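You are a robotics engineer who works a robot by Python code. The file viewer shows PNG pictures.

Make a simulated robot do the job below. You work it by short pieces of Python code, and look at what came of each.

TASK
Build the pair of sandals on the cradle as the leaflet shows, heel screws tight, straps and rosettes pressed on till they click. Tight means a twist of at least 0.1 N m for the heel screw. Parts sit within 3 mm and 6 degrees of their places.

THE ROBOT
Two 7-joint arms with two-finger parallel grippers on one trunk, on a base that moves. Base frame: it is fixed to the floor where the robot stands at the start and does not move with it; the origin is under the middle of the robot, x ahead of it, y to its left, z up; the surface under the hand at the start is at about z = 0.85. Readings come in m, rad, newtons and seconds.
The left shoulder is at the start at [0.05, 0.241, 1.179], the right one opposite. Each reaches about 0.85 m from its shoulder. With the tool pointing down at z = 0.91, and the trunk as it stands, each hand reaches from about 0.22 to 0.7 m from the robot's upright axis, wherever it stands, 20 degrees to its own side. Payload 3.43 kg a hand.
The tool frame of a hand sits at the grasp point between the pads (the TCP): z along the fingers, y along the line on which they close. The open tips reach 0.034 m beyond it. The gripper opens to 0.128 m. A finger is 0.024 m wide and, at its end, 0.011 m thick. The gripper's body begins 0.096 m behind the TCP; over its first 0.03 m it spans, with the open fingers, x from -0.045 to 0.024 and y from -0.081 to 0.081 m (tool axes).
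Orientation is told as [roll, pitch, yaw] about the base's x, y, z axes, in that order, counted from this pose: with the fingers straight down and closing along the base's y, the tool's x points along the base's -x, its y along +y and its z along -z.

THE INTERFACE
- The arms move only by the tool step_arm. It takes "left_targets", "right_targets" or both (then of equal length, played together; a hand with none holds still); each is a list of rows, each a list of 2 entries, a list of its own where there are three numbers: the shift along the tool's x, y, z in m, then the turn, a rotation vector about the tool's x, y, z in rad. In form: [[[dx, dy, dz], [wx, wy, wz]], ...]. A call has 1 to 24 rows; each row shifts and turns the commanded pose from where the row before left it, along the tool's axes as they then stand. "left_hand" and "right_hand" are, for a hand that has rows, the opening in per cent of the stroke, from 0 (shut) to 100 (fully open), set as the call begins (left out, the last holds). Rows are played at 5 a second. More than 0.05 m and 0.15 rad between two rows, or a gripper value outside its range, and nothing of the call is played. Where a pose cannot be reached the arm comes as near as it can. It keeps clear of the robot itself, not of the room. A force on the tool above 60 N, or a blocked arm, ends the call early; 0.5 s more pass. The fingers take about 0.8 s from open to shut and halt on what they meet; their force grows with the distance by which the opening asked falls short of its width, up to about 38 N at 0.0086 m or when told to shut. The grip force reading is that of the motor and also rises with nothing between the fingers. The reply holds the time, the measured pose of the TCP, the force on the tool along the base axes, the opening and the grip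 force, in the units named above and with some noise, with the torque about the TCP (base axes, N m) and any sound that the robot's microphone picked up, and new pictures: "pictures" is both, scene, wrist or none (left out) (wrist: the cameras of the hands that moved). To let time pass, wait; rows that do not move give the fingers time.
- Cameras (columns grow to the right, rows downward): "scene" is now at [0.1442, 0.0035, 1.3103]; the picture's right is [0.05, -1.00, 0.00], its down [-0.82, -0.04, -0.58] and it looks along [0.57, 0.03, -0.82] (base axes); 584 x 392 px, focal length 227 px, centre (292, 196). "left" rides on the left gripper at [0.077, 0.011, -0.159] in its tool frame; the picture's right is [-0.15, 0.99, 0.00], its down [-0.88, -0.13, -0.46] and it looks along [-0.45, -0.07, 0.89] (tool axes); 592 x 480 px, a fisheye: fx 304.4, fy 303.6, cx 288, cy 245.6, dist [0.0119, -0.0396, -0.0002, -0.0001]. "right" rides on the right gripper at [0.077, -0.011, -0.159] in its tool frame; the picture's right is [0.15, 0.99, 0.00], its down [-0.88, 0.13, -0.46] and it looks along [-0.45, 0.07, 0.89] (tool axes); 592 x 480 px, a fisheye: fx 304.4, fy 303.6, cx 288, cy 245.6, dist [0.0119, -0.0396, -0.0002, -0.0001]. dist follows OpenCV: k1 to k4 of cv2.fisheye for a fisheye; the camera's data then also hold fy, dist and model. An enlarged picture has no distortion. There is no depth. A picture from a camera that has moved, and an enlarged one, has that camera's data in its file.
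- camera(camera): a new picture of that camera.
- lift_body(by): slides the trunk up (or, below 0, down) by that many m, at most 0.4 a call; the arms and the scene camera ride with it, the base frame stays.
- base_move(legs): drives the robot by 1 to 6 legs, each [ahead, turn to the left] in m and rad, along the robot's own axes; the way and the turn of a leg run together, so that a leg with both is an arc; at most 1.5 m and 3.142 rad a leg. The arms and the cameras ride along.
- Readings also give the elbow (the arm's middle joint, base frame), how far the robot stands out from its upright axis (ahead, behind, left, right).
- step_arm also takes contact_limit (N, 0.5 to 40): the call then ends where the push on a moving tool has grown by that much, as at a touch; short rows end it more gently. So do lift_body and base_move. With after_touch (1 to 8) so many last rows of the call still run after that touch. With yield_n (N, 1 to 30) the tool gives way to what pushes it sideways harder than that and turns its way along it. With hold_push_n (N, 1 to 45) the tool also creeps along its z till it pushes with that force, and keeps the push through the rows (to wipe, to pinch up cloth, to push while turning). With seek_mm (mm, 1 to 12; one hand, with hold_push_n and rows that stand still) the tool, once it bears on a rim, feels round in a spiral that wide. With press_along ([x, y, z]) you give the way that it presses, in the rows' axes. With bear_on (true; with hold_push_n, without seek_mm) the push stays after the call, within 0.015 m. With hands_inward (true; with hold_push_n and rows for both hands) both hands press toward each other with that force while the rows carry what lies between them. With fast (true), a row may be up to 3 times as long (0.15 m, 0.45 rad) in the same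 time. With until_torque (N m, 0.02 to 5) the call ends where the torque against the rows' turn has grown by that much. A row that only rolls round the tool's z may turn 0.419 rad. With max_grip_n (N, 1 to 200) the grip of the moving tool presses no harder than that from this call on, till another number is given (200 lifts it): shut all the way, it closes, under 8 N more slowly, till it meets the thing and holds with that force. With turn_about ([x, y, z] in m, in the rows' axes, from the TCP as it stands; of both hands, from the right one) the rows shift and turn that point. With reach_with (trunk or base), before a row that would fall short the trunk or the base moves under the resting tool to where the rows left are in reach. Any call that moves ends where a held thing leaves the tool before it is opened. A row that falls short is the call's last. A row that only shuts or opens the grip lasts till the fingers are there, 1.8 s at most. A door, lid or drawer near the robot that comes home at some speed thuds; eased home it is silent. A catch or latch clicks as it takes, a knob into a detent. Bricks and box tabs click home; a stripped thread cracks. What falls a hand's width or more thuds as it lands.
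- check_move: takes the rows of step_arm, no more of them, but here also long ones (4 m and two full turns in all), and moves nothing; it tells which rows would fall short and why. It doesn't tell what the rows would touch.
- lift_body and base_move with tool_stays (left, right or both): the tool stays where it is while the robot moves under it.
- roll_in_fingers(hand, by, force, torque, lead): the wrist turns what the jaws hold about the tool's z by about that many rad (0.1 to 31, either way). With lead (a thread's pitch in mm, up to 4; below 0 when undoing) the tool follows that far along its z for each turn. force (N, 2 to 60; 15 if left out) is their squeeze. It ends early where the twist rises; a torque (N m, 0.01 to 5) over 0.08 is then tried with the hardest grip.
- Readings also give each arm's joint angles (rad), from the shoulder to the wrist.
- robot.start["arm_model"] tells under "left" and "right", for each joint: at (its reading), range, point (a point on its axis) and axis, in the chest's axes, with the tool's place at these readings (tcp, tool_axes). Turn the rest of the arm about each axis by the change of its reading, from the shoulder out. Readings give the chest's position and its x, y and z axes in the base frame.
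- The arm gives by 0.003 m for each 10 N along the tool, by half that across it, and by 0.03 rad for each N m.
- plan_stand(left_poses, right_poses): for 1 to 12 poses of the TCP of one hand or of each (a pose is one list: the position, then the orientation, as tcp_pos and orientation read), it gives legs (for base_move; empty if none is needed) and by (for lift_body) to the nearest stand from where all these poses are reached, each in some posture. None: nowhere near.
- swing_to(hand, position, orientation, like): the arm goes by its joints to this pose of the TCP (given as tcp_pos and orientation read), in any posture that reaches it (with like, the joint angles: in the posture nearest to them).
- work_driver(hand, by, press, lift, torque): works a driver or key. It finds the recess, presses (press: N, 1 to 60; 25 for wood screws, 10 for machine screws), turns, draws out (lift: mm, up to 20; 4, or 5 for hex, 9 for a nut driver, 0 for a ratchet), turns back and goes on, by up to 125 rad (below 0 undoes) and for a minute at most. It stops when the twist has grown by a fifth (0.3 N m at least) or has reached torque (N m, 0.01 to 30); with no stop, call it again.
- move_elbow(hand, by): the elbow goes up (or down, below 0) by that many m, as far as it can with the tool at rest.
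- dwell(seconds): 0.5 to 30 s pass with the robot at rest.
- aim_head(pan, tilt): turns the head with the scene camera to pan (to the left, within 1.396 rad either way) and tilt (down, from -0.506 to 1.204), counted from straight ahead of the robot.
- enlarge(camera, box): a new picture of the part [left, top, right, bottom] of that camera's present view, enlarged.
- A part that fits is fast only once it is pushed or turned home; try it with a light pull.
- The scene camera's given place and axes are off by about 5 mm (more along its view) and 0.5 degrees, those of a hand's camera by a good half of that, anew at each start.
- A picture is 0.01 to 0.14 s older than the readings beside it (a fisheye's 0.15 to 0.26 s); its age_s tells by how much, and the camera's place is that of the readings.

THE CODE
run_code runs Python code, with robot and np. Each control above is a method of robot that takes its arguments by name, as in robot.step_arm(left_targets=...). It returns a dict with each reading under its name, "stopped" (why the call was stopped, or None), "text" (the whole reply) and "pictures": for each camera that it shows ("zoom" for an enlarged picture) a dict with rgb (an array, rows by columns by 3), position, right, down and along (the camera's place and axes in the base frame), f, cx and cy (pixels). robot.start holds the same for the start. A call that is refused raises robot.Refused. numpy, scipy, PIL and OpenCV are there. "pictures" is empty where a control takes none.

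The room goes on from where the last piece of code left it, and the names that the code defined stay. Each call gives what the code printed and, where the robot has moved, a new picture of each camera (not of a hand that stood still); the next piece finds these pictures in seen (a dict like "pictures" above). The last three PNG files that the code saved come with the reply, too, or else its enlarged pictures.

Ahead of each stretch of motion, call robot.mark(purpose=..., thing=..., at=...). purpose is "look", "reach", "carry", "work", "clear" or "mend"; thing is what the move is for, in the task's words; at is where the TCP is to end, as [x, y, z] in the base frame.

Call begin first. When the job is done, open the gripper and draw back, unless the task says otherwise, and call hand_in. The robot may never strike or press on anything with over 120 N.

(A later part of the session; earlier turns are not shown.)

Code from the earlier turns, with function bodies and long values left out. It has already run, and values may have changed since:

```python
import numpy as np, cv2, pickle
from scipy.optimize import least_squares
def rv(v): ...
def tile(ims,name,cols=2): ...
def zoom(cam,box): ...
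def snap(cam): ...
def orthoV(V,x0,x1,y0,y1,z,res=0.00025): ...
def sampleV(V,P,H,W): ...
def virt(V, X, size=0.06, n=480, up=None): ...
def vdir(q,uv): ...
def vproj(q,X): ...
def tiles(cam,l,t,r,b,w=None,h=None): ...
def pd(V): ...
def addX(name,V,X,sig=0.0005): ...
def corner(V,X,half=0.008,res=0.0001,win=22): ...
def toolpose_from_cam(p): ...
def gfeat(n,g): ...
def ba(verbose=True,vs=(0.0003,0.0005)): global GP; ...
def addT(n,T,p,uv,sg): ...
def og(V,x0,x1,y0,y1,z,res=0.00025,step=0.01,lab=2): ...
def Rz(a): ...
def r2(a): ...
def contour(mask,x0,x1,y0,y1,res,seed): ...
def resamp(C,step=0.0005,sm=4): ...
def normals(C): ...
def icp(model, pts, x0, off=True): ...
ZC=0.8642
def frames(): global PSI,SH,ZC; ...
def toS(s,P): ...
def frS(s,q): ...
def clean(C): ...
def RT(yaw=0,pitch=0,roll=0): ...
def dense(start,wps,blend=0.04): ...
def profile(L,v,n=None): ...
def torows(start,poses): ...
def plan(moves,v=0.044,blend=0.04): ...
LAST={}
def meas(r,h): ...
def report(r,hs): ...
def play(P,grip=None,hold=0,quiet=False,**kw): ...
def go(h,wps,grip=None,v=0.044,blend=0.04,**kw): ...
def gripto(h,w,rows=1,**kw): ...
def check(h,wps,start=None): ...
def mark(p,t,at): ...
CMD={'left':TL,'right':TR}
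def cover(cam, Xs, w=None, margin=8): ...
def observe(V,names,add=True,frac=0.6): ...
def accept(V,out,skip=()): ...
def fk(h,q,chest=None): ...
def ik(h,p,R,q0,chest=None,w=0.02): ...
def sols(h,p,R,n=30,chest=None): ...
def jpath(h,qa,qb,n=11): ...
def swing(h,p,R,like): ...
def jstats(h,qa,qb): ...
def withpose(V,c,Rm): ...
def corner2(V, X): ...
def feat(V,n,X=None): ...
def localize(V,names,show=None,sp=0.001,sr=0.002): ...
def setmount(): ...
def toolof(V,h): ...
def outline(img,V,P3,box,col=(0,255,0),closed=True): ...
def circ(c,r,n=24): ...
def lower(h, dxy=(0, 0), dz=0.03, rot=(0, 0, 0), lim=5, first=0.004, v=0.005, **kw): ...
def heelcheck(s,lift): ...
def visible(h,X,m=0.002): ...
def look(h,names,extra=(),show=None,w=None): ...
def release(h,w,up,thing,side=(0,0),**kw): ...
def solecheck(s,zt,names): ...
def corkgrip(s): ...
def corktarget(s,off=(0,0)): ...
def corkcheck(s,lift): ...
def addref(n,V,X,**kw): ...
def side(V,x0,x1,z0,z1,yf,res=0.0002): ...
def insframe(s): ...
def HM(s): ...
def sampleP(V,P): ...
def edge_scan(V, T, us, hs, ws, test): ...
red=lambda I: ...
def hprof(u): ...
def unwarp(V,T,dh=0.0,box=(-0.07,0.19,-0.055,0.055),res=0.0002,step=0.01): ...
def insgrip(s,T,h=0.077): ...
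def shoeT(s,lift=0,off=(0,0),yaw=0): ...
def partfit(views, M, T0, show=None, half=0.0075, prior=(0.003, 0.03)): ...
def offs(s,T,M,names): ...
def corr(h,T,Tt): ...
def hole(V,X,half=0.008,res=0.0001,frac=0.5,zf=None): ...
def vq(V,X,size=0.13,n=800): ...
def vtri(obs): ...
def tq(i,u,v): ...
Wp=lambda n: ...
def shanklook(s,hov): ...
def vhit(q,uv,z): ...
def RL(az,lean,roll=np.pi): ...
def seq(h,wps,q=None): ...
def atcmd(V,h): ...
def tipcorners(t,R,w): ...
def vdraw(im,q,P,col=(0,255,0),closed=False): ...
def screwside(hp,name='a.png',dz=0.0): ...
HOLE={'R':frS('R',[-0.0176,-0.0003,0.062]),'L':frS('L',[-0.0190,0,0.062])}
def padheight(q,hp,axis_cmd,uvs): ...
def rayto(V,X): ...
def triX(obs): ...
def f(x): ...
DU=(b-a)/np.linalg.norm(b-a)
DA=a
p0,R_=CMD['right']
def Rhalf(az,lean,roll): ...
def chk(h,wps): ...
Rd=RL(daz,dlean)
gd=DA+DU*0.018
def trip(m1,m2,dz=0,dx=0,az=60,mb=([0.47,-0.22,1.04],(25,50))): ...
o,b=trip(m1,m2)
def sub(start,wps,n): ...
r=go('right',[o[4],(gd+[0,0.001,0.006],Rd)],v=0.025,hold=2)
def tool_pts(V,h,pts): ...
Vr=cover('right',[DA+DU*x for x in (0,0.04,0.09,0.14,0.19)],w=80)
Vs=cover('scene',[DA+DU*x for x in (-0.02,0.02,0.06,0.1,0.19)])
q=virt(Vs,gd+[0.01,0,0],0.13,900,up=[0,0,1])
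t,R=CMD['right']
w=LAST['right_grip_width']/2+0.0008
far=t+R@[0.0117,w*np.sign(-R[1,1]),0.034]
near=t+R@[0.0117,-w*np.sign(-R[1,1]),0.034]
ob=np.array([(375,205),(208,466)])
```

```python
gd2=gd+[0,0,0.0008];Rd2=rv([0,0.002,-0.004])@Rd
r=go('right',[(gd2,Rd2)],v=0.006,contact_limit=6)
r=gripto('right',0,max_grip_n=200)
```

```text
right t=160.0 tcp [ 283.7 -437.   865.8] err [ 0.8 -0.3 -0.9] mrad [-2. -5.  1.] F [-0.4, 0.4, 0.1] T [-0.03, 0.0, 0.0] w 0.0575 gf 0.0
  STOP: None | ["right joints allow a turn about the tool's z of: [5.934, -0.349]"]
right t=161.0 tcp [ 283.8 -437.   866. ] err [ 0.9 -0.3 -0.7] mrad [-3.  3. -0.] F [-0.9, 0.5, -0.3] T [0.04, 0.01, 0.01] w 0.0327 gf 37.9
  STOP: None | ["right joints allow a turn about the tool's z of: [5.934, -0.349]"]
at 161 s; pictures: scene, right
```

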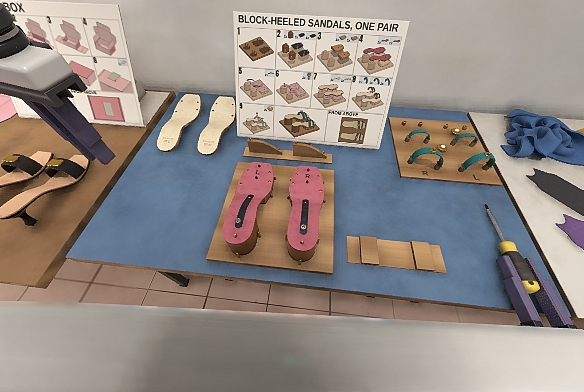

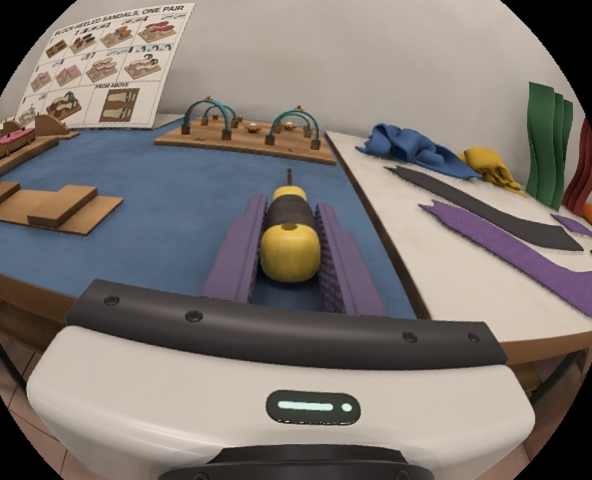

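```python
Vs=cover('scene',[HOLE['R']]);Vs2=cover('scene',[HOLE['L']]);Vl=cover('left',[HOLE['R']],w=50);Vl2=cover('left',[HOLE['L']],w=50)
zh=ZC+0.0715
ims=[]
for V,a in ((Vs,'R'),(Vl,'R'),(Vs2,'L'),(Vl2,'L')):
    c=HOLE[a];bx=(c[0]-.012,c[0]+.012,c[1]-.012,c[1]+.012);im=og(V,*bx,zh,0.00005,0.005);outline(im,V,circ(c,0.0043),bx);ims.append(im)
tile(ims,'a.png',4)
DL=0.1715
hovz=zh+0.012+DL
back=[(gd+[0.004,0,0.03],Rd,0.015),(gd+[0.055,-0.002,0.075],Rd,0.03),([0.46,-0.40,0.985],RL(18,75),0.06),([0.47,-0.22,1.07],RL(25,45),0.1),(np.r_[HOLE['R'][:2],hovz+0.03],RL(60,0),0.025),(np.r_[HOLE['R'][:2],hovz],RL(60,0))]
P=plan({'right':back})['right'];print(len(P));print(np.array([np.r_[p,p+R[:,2]*DL] for p,R in P]).round(3))
print(chk('right',P[:24] if len(P)<=24 else [P[int(i)] for i in np.linspace(0,len(P)-1,24).round()])[:250])
```

```text
19
[[ 0.285 -0.437  0.884  0.456 -0.448  0.873]
 [ 0.305 -0.437  0.912  0.476 -0.448  0.901]
 [ 0.34  -0.436  0.939  0.51  -0.443  0.926]
 [ 0.378 -0.426  0.955  0.548 -0.416  0.933]
 [ 0.416 -0.414  0.969  0.582 -0.384  0.936]
 [ 0.447 -0.391  0.986  0.606 -0.346  0.939]
 [ 0.462 -0.356  1.006  0.612 -0.303  0.941]
 [ 0.465 -0.316  1.024  0.605 -0.263  0.942]
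 [ 0.465 -0.277  1.043  0.594 -0.223  0.943]
 [ 0.46  -0.237  1.061  0.575 -0.184  0.945]
 [ 0.45  -0.201  1.076  0.55  -0.15   0.946]
 [ 0.436 -0.168  1.089  0.52  -0.121  0.948]
 [ 0.417 -0.139  1.101  0.486 -0.096  0.949]
 [ 0.399 -0.11   1.111  0.452 -0.074  0.953]
 [ 0.38  -0.082  1.122  0.418 -0.053  0.957]
 [ 0.362 -0.053  1.133  0.384 -0.034  0.964]
 [ 0.343 -0.024  1.144  0.351 -0.017  0.973]
 [ 0.332 -0.007  1.135  0.332 -0.007  0.964]
 [ 0.332 -0.007  1.121  0.332 -0.007  0.949]]
right hand would fall short: row 16, 17, 18 (row 16: joint 2 at its end (1 is at the shoulder); short by 0.019 m and 0.07 rad; another posture of the arm reaches the last pose; with reach_with the robot looks for a place from which the rows are in re
at 161 s; pictures: scene, a.png
```

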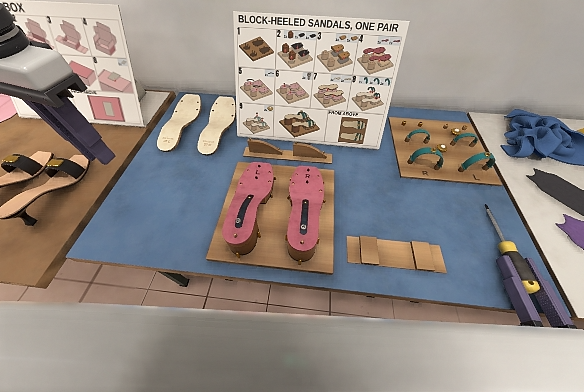

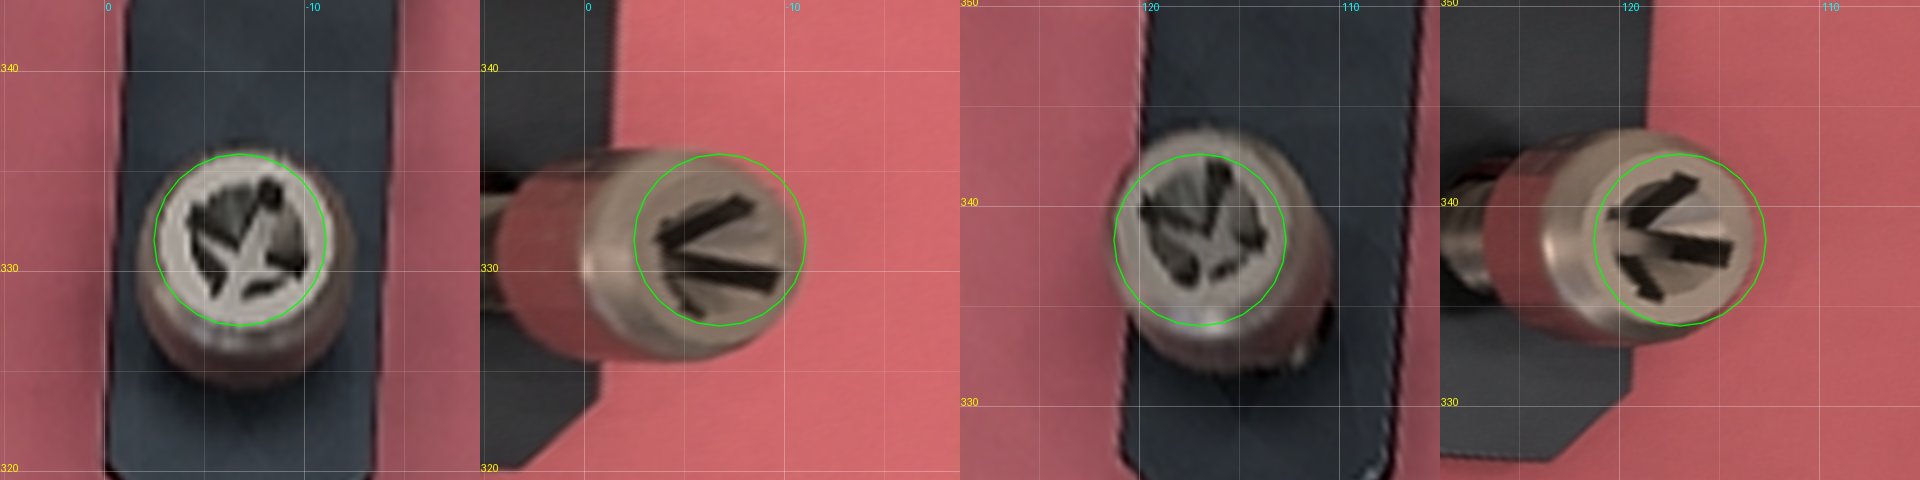

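```python
def sub24(P,n=24): return P if len(P)<=n else [P[int(i)] for i in np.linspace(0,len(P)-1,n).round()]
def mkback(m2,mb,az=60):
    return [(gd+[0.006,0,0.03],Rd,0.015),(gd+[0.06,0.003,0.085],Rd,0.03),m2,mb,(np.r_[HOLE['R'][:2],hovz+0.025],RL(az,0),0.02),(np.r_[HOLE['R'][:2],hovz],RL(az,0))]
def clearance(P):
    T_=np.array([p+R[:,2]*DL for p,R in P]);k=(T_[:,0]>0.53)&(T_[:,1]<-0.26)
    lf=(0.66+0.61*(T_[:,2]-0.85))-T_[:,0]
    return T_[k,2].min() if k.any() else 1,T_[(T_[:,1]>-0.2),2].min(),lf[T_[:,1]>-0.27].min()
cand=[]
for m2 in (([0.46,-0.38,0.985],RL(18,85),0.06),([0.48,-0.36,0.99],RL(25,80),0.06),([0.46,-0.33,0.985],RL(15,80),0.06)):
  for mb in (([0.50,-0.18,1.05],RL(40,55),0.1),([0.52,-0.15,1.07],RL(30,45),0.1),([0.48,-0.10,1.06],RL(40,50),0.1),([0.54,-0.22,1.09],RL(20,40),0.1)):
    W=mkback(m2,mb);P=plan({'right':W})['right'];t=chk('right',sub24(P,21)+[([0.339,0.117,1.125],RL(60,0)),([0.339,0.117,1.10],RL(60,0))])
    print(m2[0],mb[0],len(P),np.round(clearance(P),3),t[:90]);cand.append((W,'every row' in t))
```

```text
[0.46, -0.38, 0.985] [0.5, -0.18, 1.05] 20 [0.948 0.945 0.105] every row is in reach
[0.46, -0.38, 0.985] [0.52, -0.15, 1.07] 20 [0.948 0.946 0.091] every row is in reach
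[0.46, -0.38, 0.985] [0.48, -0.1, 1.06] 21 [0.947 0.945 0.111] every row is in reach
[0.46, -0.38, 0.985] [0.54, -0.22, 1.09] 21 [0.947 0.949 0.08 ] every row is in reach
[0.48, -0.36, 0.99] [0.5, -0.18, 1.05] 20 [0.944 0.945 0.096] every row is in reach
[0.48, -0.36, 0.99] [0.52, -0.15, 1.07] 21 [0.943 0.946 0.086] every row is in reach
[0.48, -0.36, 0.99] [0.48, -0.1, 1.06] 21 [0.944 0.945 0.099] every row is in reach
[0.48, -0.36, 0.99] [0.54, -0.22, 1.09] 21 [0.944 0.949 0.076] every row is in reach
[0.46, -0.33, 0.985] [0.5, -0.18, 1.05] 21 [0.943 0.945 0.1  ] every row is in reach
[0.46, -0.33, 0.985] [0.52, -0.15, 1.07] 20 [0.943 0.946 0.089] every row is in reach
[0.46, -0.33, 0.985] [0.48, -0.1, 1.06] 21 [0.943 0.945 0.104] every row is in reach
[0.46, -0.33, 0.985] [0.54, -0.22, 1.09] 21 [0.943 0.949 0.079] every row is in reach
at 161 s; pictures: scene
```

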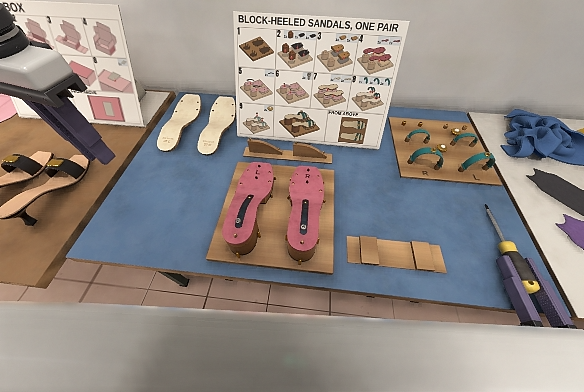

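```python
HEAD={'R':np.array([0.3313,-0.0069,ZC+0.0713]),'L':np.array([0.3388,0.1171,ZC+0.0713])}
W=mkback(([0.46,-0.38,0.992],RL(18,85),0.06),([0.52,-0.15,1.08],RL(30,45),0.1))
P=plan({'right':W},v=0.04)['right'];t=chk('right',sub24(P));print(len(P),clearance(P),t)
def tiplook(s,name='a.png'):
    c=HEAD[s];Vl=cover('left',[c+[0,0,.006]],w=50);Vs=cover('scene',[c+[0,0,.006]]);Vr=cover('right',[c+[0,0,.006]],w=50)
    Q=[virt(V,c+[0,0,0.006],0.04,600,up=[0,0,1]) for V in (Vl,Vs,Vr)]
    ims=[]
    for q in Q:
        im=np.clip(q['rgb']*1.25,0,255).astype(np.uint8);ims.append(im)
    tile(ims,name,3);return Q
if 'every row' in t:
    mark('carry','screwdriver',W[-1][0]);r=play({'right':P},hold=2);print(r['right_joint angles'],r['right_elbow'],r['chest position'])
    Q=tiplook('R')
```

```text
22 (np.float64(0.945658229262396), np.float64(0.9490330045025959), np.float64(0.09642330294531809)) every row is in reach
right t=166.0 tcp [ 330.9   -7.7 1119.9] err [-0.7 -0.9 -0.6] mrad [ 1. -5.  1.] F [0.1, 0.0, -1.2] T [0.01, 0.01, -0.01] w 0.0323 gf 38.3
  STOP: None | ["right joints allow a turn about the tool's z of: [3.316, -3.665]"]
[1.969, 0.265, -1.395, 1.826, -1.127, 1.73, 0.581] [0.3301, -0.3072, 1.3001] [-0.0004, -0.0001, 1.179]
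at 166 s; pictures: scene, right, a.png
```

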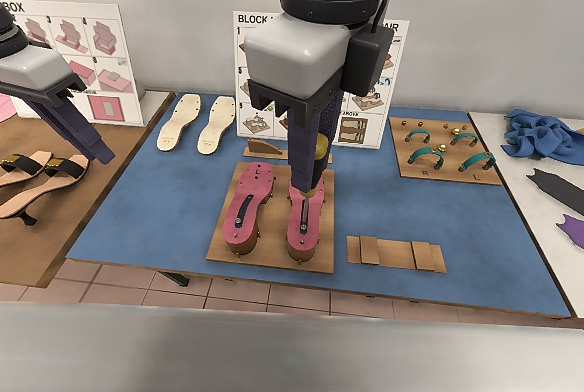

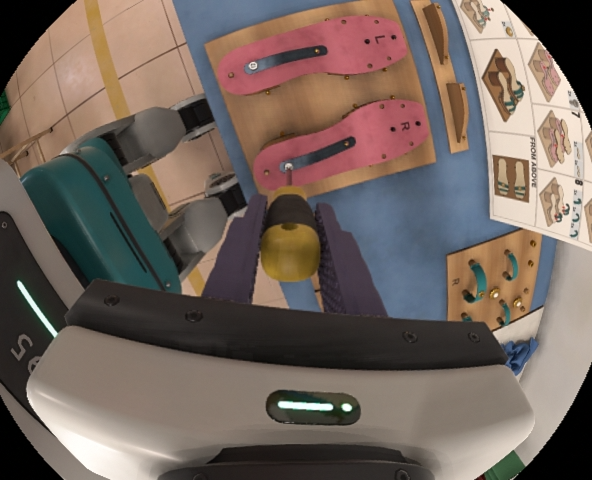

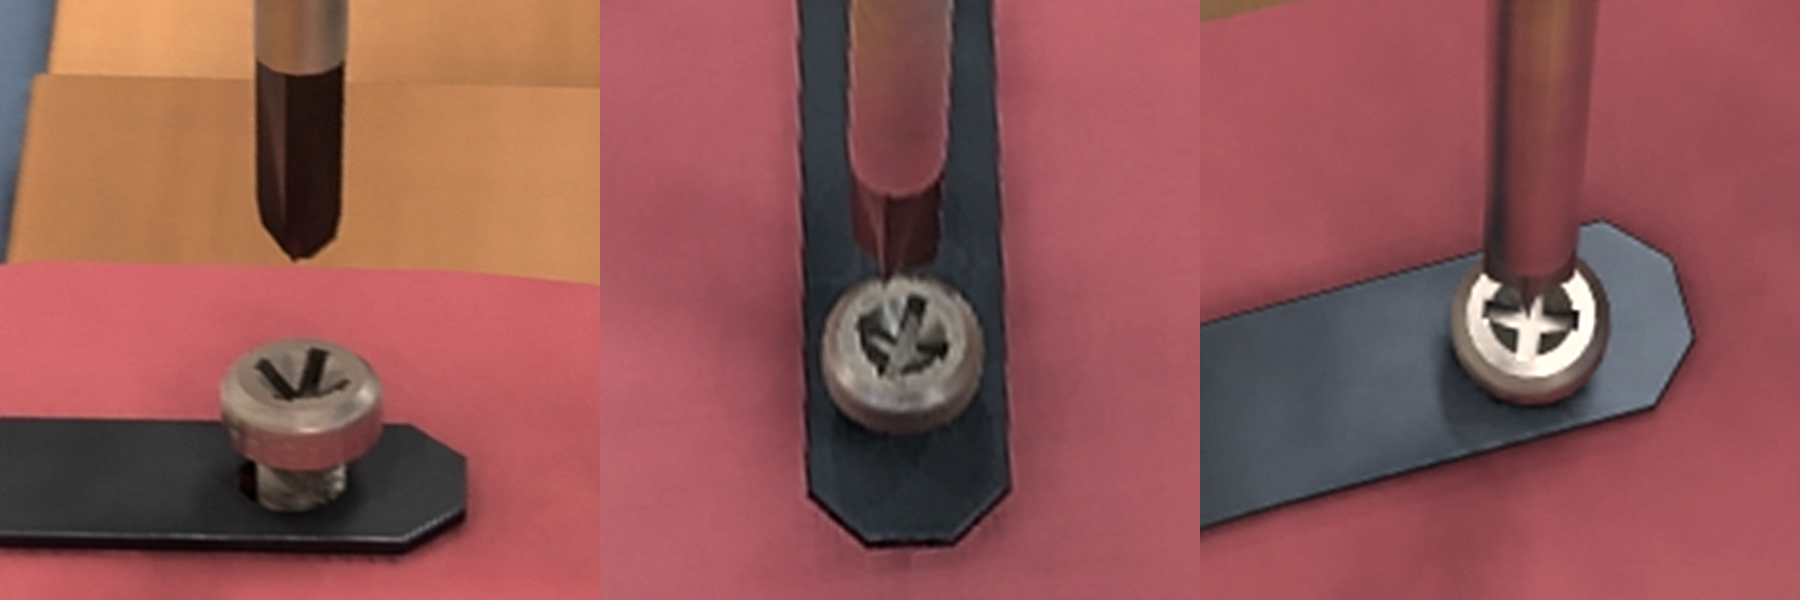

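```python
p,R=CMD['right'];e=p+[-0.0004,-0.0006,-0.0045];mark('work','heel screw',e-[0,0,0.012])
go('right',[(e,R)],v=0.01,quiet=True)
r=robot.work_driver(hand='right',by=60,press=10,lift=4,torque=0.2);print(r['text']);LAST.update({k:v for k,v in r.items() if k!='pictures'})
Q=tiplook('R')
```

```text
clock: 229.5
left_tcp_pos: [0.41, 0.3585, 1.053]
left_orientation: [0.005, -0.001, -0.264]
left_wrist_force: [0.4, -0.2, 0.5]
left_ft_torque: [0.01, -0.02, 0.01]
left_grip_width: 0.0184
left_grip_force: 0.0
left_joint angles: [2.04, 1.215, -1.792, 1.878, 1.787, -1.733, 0.398]
left_elbow: [0.164, 0.5235, 1.2335]
right_tcp_pos: [0.3304, -0.0068, 1.1118]
right_orientation: [0.001, -0.005, 1.634]
right_wrist_force: [-0.7, -1.0, -1.1]
right_ft_torque: [-0.02, 0.01, -0.02]
right_grip_width: 0.0323
right_grip_force: 37.7
right_joint angles: [2.519, 0.192, -2.004, 1.847, -0.675, 1.244, 2.787]
right_elbow: [0.2354, -0.2822, 1.424]
trunk travel left (down, up): [-0.353, 0.048]
robot x, y, heading: [0.0005, -0.0017, 0.003]
stands out: [0.457, 0.28, 0.59, 0.342]
chest position: [0.0004, -0.0011, 1.182]
chest axes: [[1.0, 0.0, 0.0], [0.0, 1.0, 0.0], [0.0, 0.0, 1.0]]
head pan, tilt: [0.049, 0.958]
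turned: 13.02
at 230 s; pictures: scene, right, a.png
```

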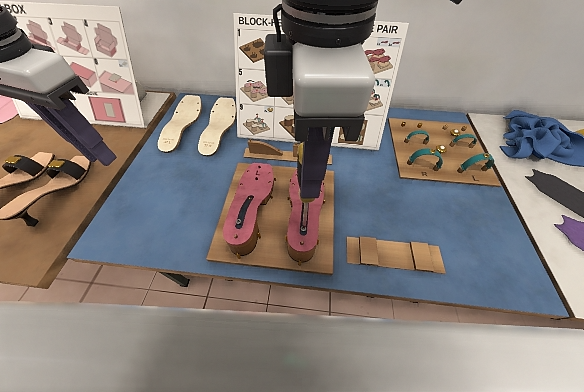

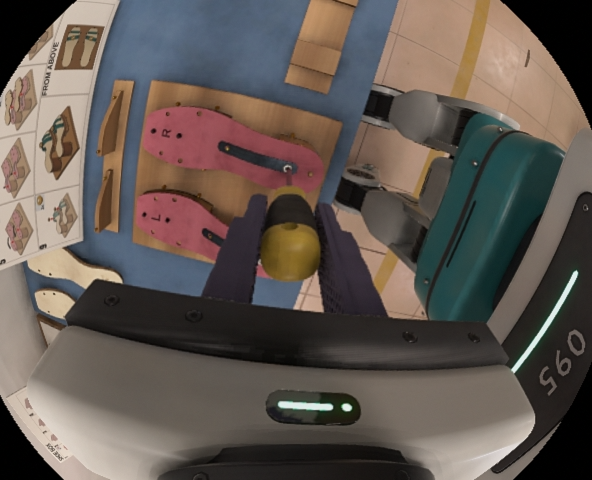

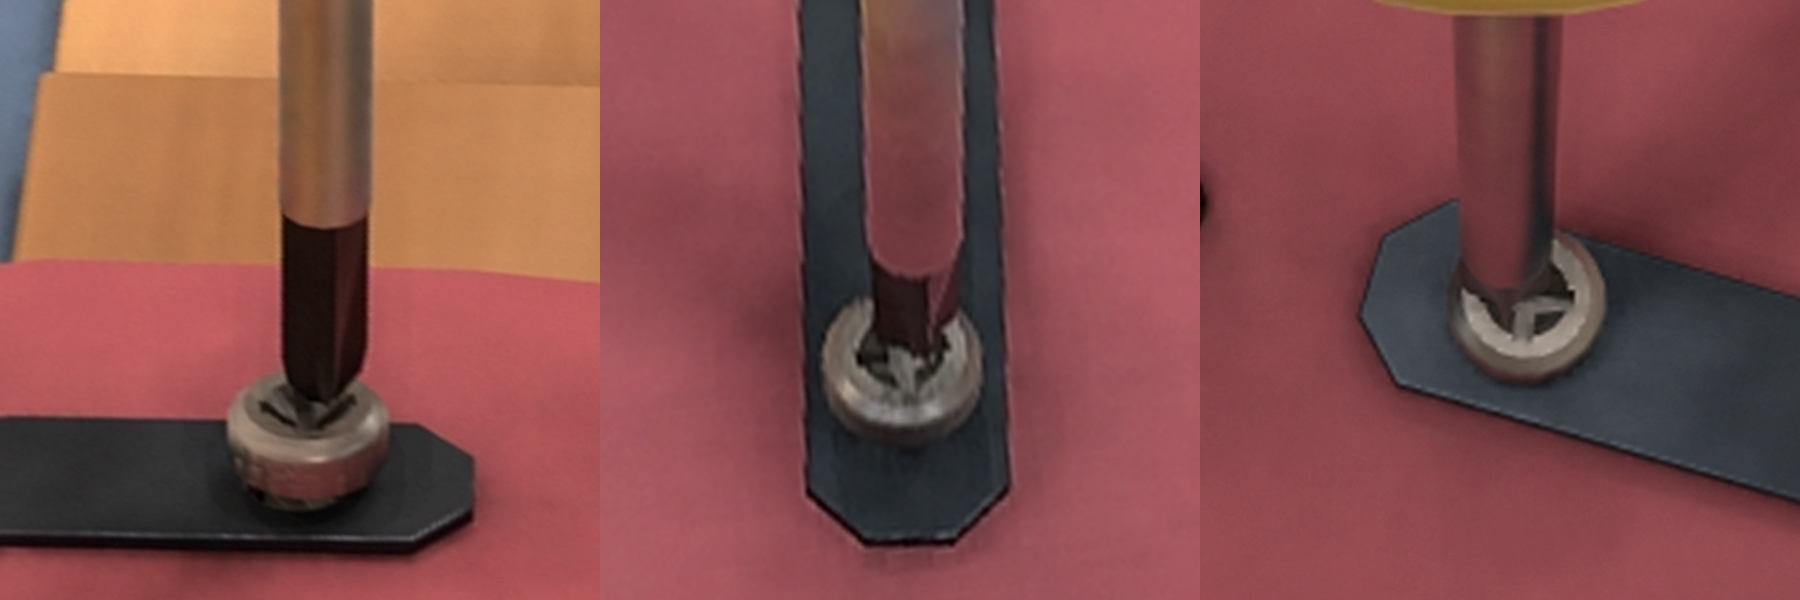

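```python
def short(r): print('stopped:',r['stopped'],[l for l in r['text'].split('\n') if not l.startswith(('left_','trunk','robot x','stands','chest','head'))])
r=robot.work_driver(hand='right',by=60,press=10,lift=4,torque=0.2);short(r);LAST.update({k:v for k,v in r.items() if k!='pictures'})
Q=tiplook('R')
```

```text
stopped: the twist has grown ['clock: 277.4', 'right_tcp_pos: [0.3308, -0.0073, 1.1037]', 'right_orientation: [-0.003, -0.006, -2.761]', 'right_wrist_force: [0.6, 0.6, -0.1]', 'right_ft_torque: [0.06, 0.03, 0.01]', 'right_grip_width: 0.0323', 'right_grip_force: 37.4', 'right_joint angles: [2.248, 0.265, -1.749, 1.852, -0.929, 1.426, 1.1]', 'right_elbow: [0.2914, -0.3011, 1.3711]', 'turned: 17.0', 'stopped: the twist has grown']
at 277 s; pictures: scene, right, a.png
```

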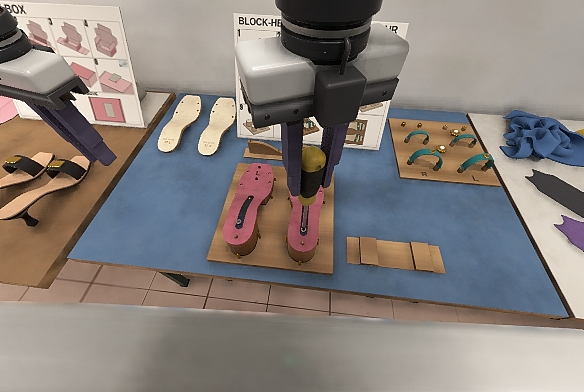

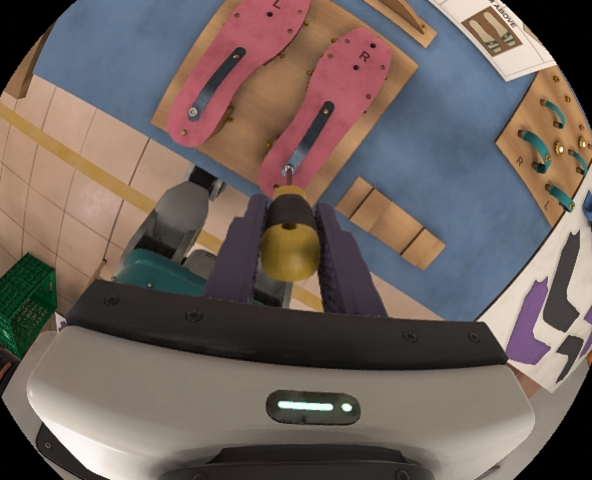

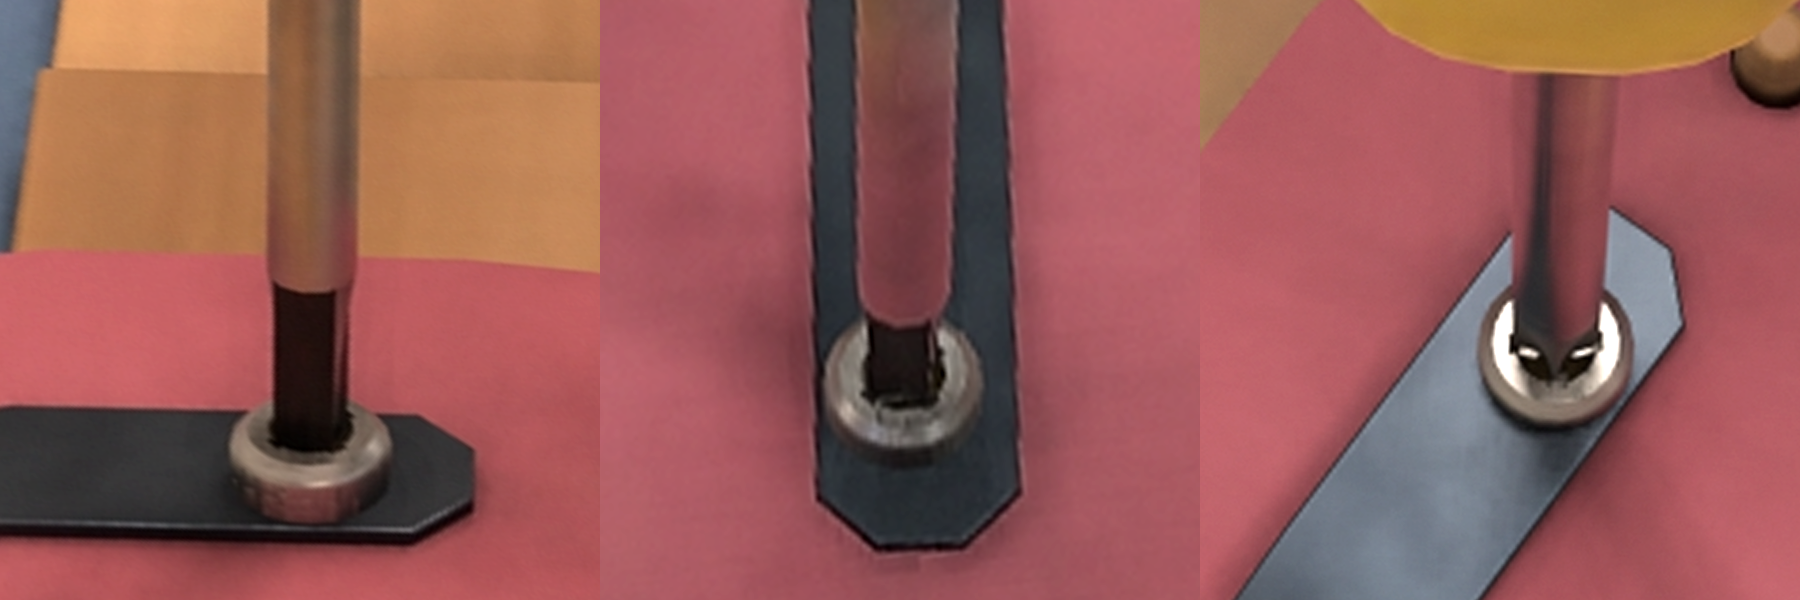

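```python
CMD['right']=meas(LAST,'right');p,R=CMD['right'];Rv=RT(-2.761)
e=np.r_[HEAD['L'][:2]+[-0.0003,-0.0004],1.1205-0.0045+0.001]
W=[(p+[0,0,0.03],Rv,0.012),(e+[0,0,0.018],Rv,0.012),(e,Rv)]
t=chk('right',W+[(e-[0,0,0.014],Rv)]);print(t)
if 'every row' in t:
    mark('carry','screwdriver',e);r=go('right',W,v=0.035,hold=2);print(r['right_joint angles']);Q=tiplook('L')
```

```text
every row is in reach
right t=279.2 tcp [ 339.1  116.6 1116.5] err [ 0.6 -0.1 -0.5] mrad [-3. -1. -0.] F [-0.1, 0.5, -0.5] T [0.02, 0.0, -0.01] w 0.0323 gf 37.9
  STOP: None | ["right joints allow a turn about the tool's z of: [2.269, -4.189]"]
[2.224, -0.133, -1.7, 1.417, -0.895, 1.484, 1.096]
at 279 s; pictures: scene, right, a.png
```

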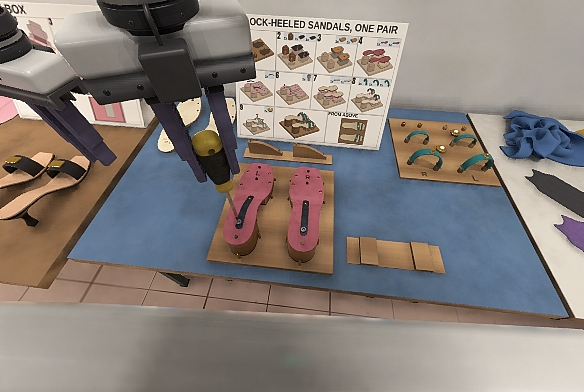

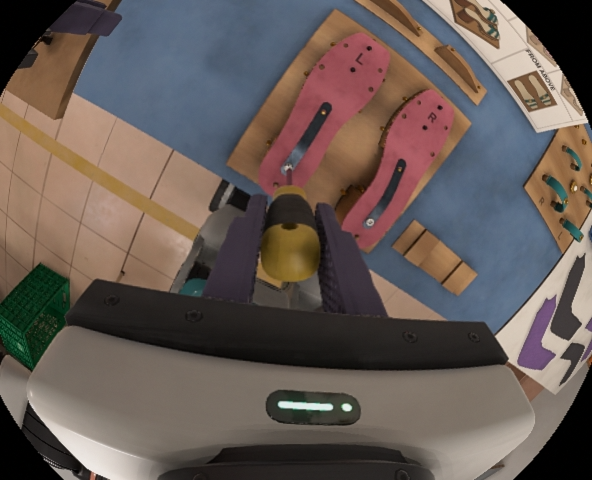

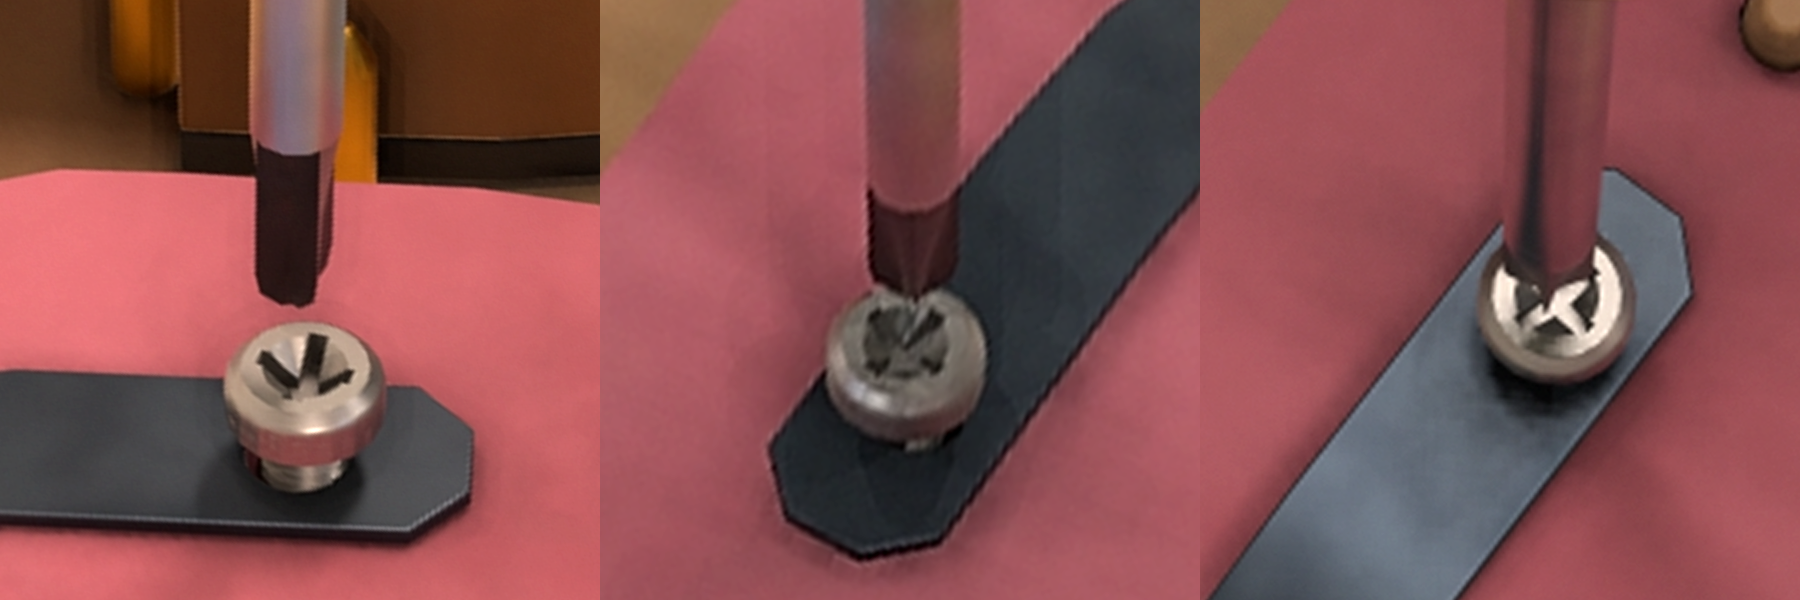

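```python
mark('work','heel screw',e-[0,0,0.013])
r=robot.work_driver(hand='right',by=60,press=10,lift=4,torque=0.2);short(r);LAST.update({k:v for k,v in r.items() if k!='pictures'})
Q=tiplook('L')
```

```text
stopped: None ['clock: 333.9', 'right_tcp_pos: [0.3375, 0.1163, 1.1123]', 'right_orientation: [0.002, -0.006, 2.016]', 'right_wrist_force: [-0.1, 0.9, -0.4]', 'right_ft_torque: [-0.02, -0.01, 0.03]', 'right_grip_width: 0.0324', 'right_grip_force: 38.0', 'right_joint angles: [2.424, -0.183, -1.93, 1.429, -0.621, 1.312, 2.44]', 'right_elbow: [0.2544, -0.1668, 1.4095]', 'turned: 12.671']
at 334 s; pictures: scene, right, a.png
```

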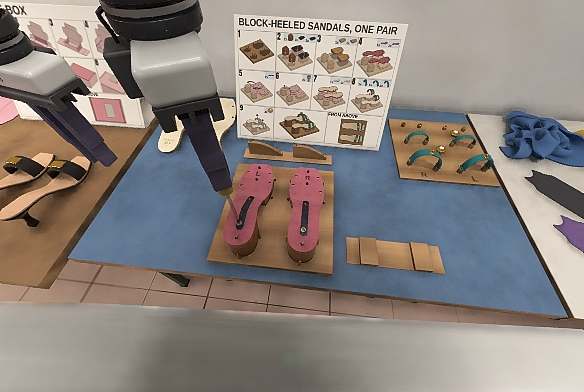

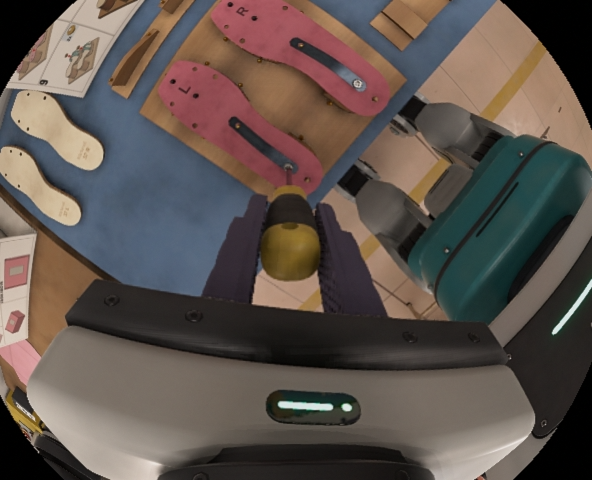

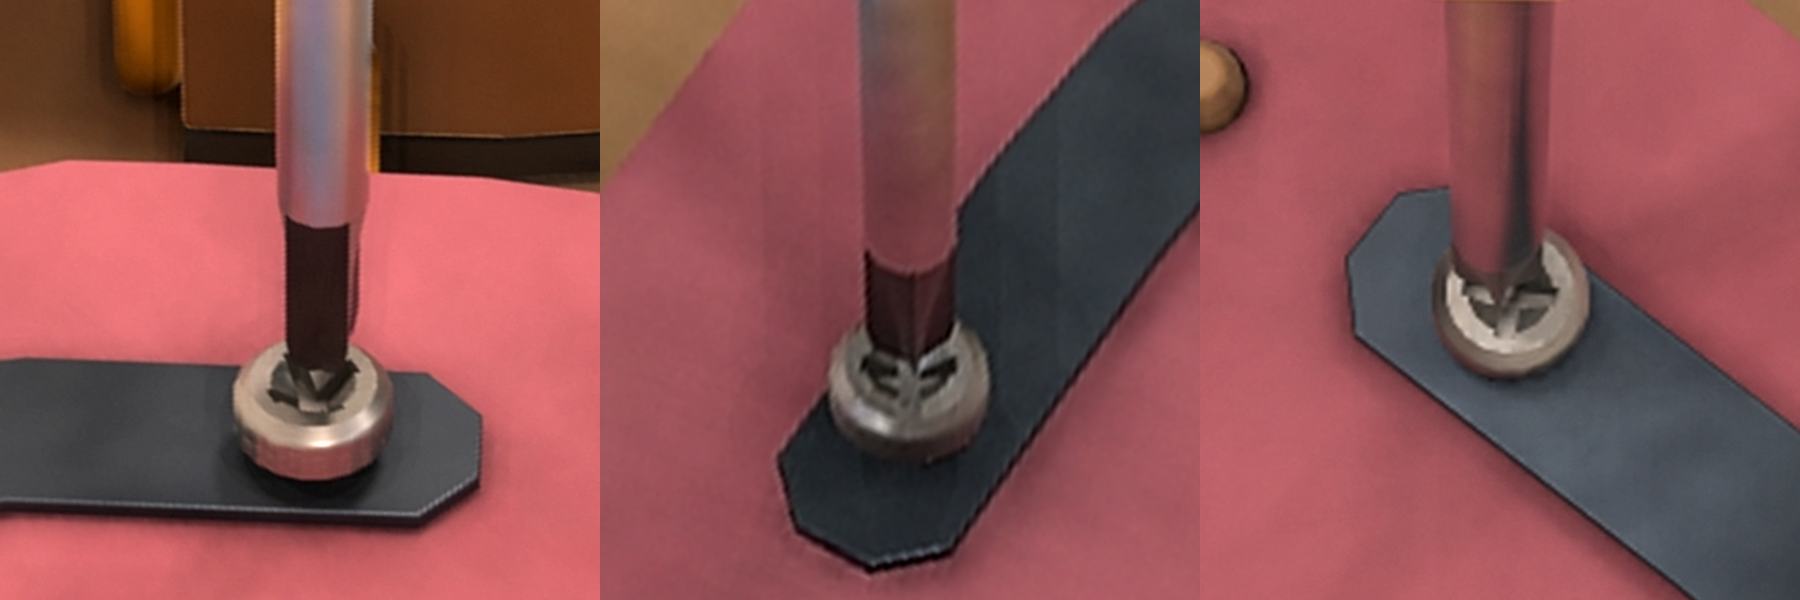

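```python
r=robot.work_driver(hand='right',by=60,press=10,lift=4,torque=0.2);short(r);LAST.update({k:v for k,v in r.items() if k!='pictures'})
Q=tiplook('L')
```

```text
stopped: None ['clock: 382.6', 'right_tcp_pos: [0.338, 0.1172, 1.1083]', 'right_orientation: [0.003, -0.007, 2.299]', 'right_wrist_force: [0.7, -0.6, -1.1]', 'right_ft_torque: [-0.03, -0.03, 0.02]', 'right_grip_width: 0.0324', 'right_grip_force: 38.3', 'right_joint angles: [2.368, -0.169, -1.885, 1.429, -0.693, 1.339, 2.201]', 'right_elbow: [0.267, -0.1694, 1.3947]', 'turned: 18.989']
at 383 s; pictures: scene, right, a.png
```

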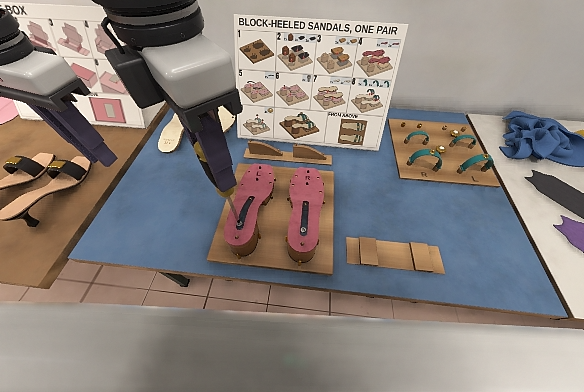

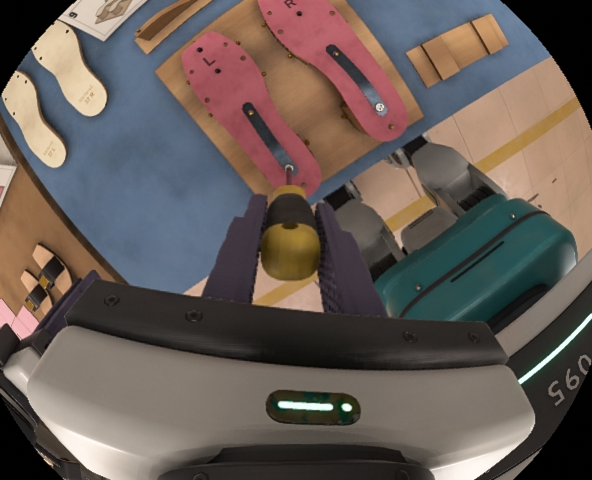

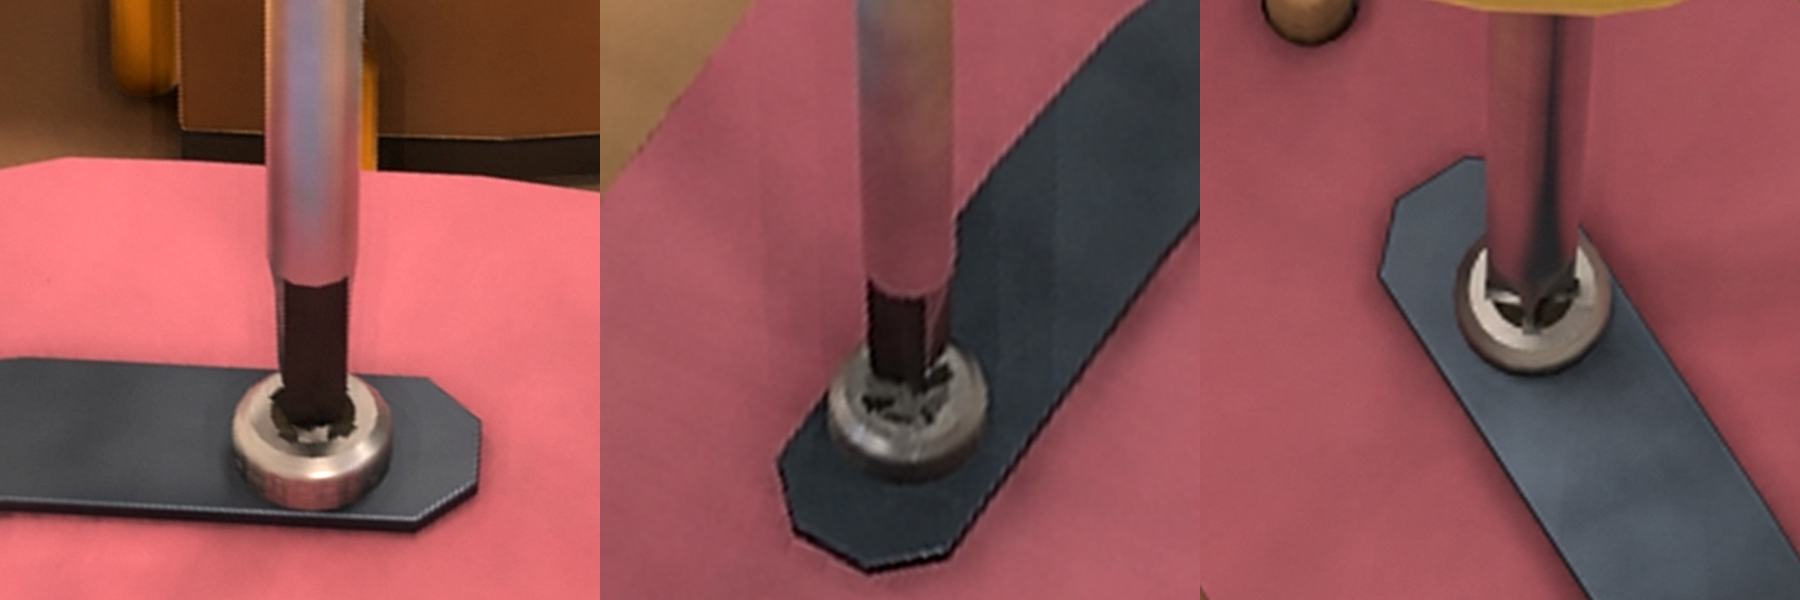

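```python
r=robot.work_driver(hand='right',by=12,press=10,lift=4,torque=0.2);short(r);LAST.update({k:v for k,v in r.items() if k!='pictures'})
Q=tiplook('L')
```

```text
stopped: the twist has grown ['clock: 389.2', 'right_tcp_pos: [0.3384, 0.1166, 1.1035]', 'right_orientation: [0.0, -0.012, 0.457]', 'right_wrist_force: [-1.5, 0.7, 0.4]', 'right_ft_torque: [-0.01, 0.08, 0.01]', 'right_grip_width: 0.0324', 'right_grip_force: 37.5', 'right_joint angles: [1.906, -0.133, -1.405, 1.456, -1.264, 1.716, -1.96]', 'right_elbow: [0.338, -0.18, 1.2902]', 'turned: 0.122', 'stopped: the twist has grown']
at 389 s; pictures: scene, right, a.png
```

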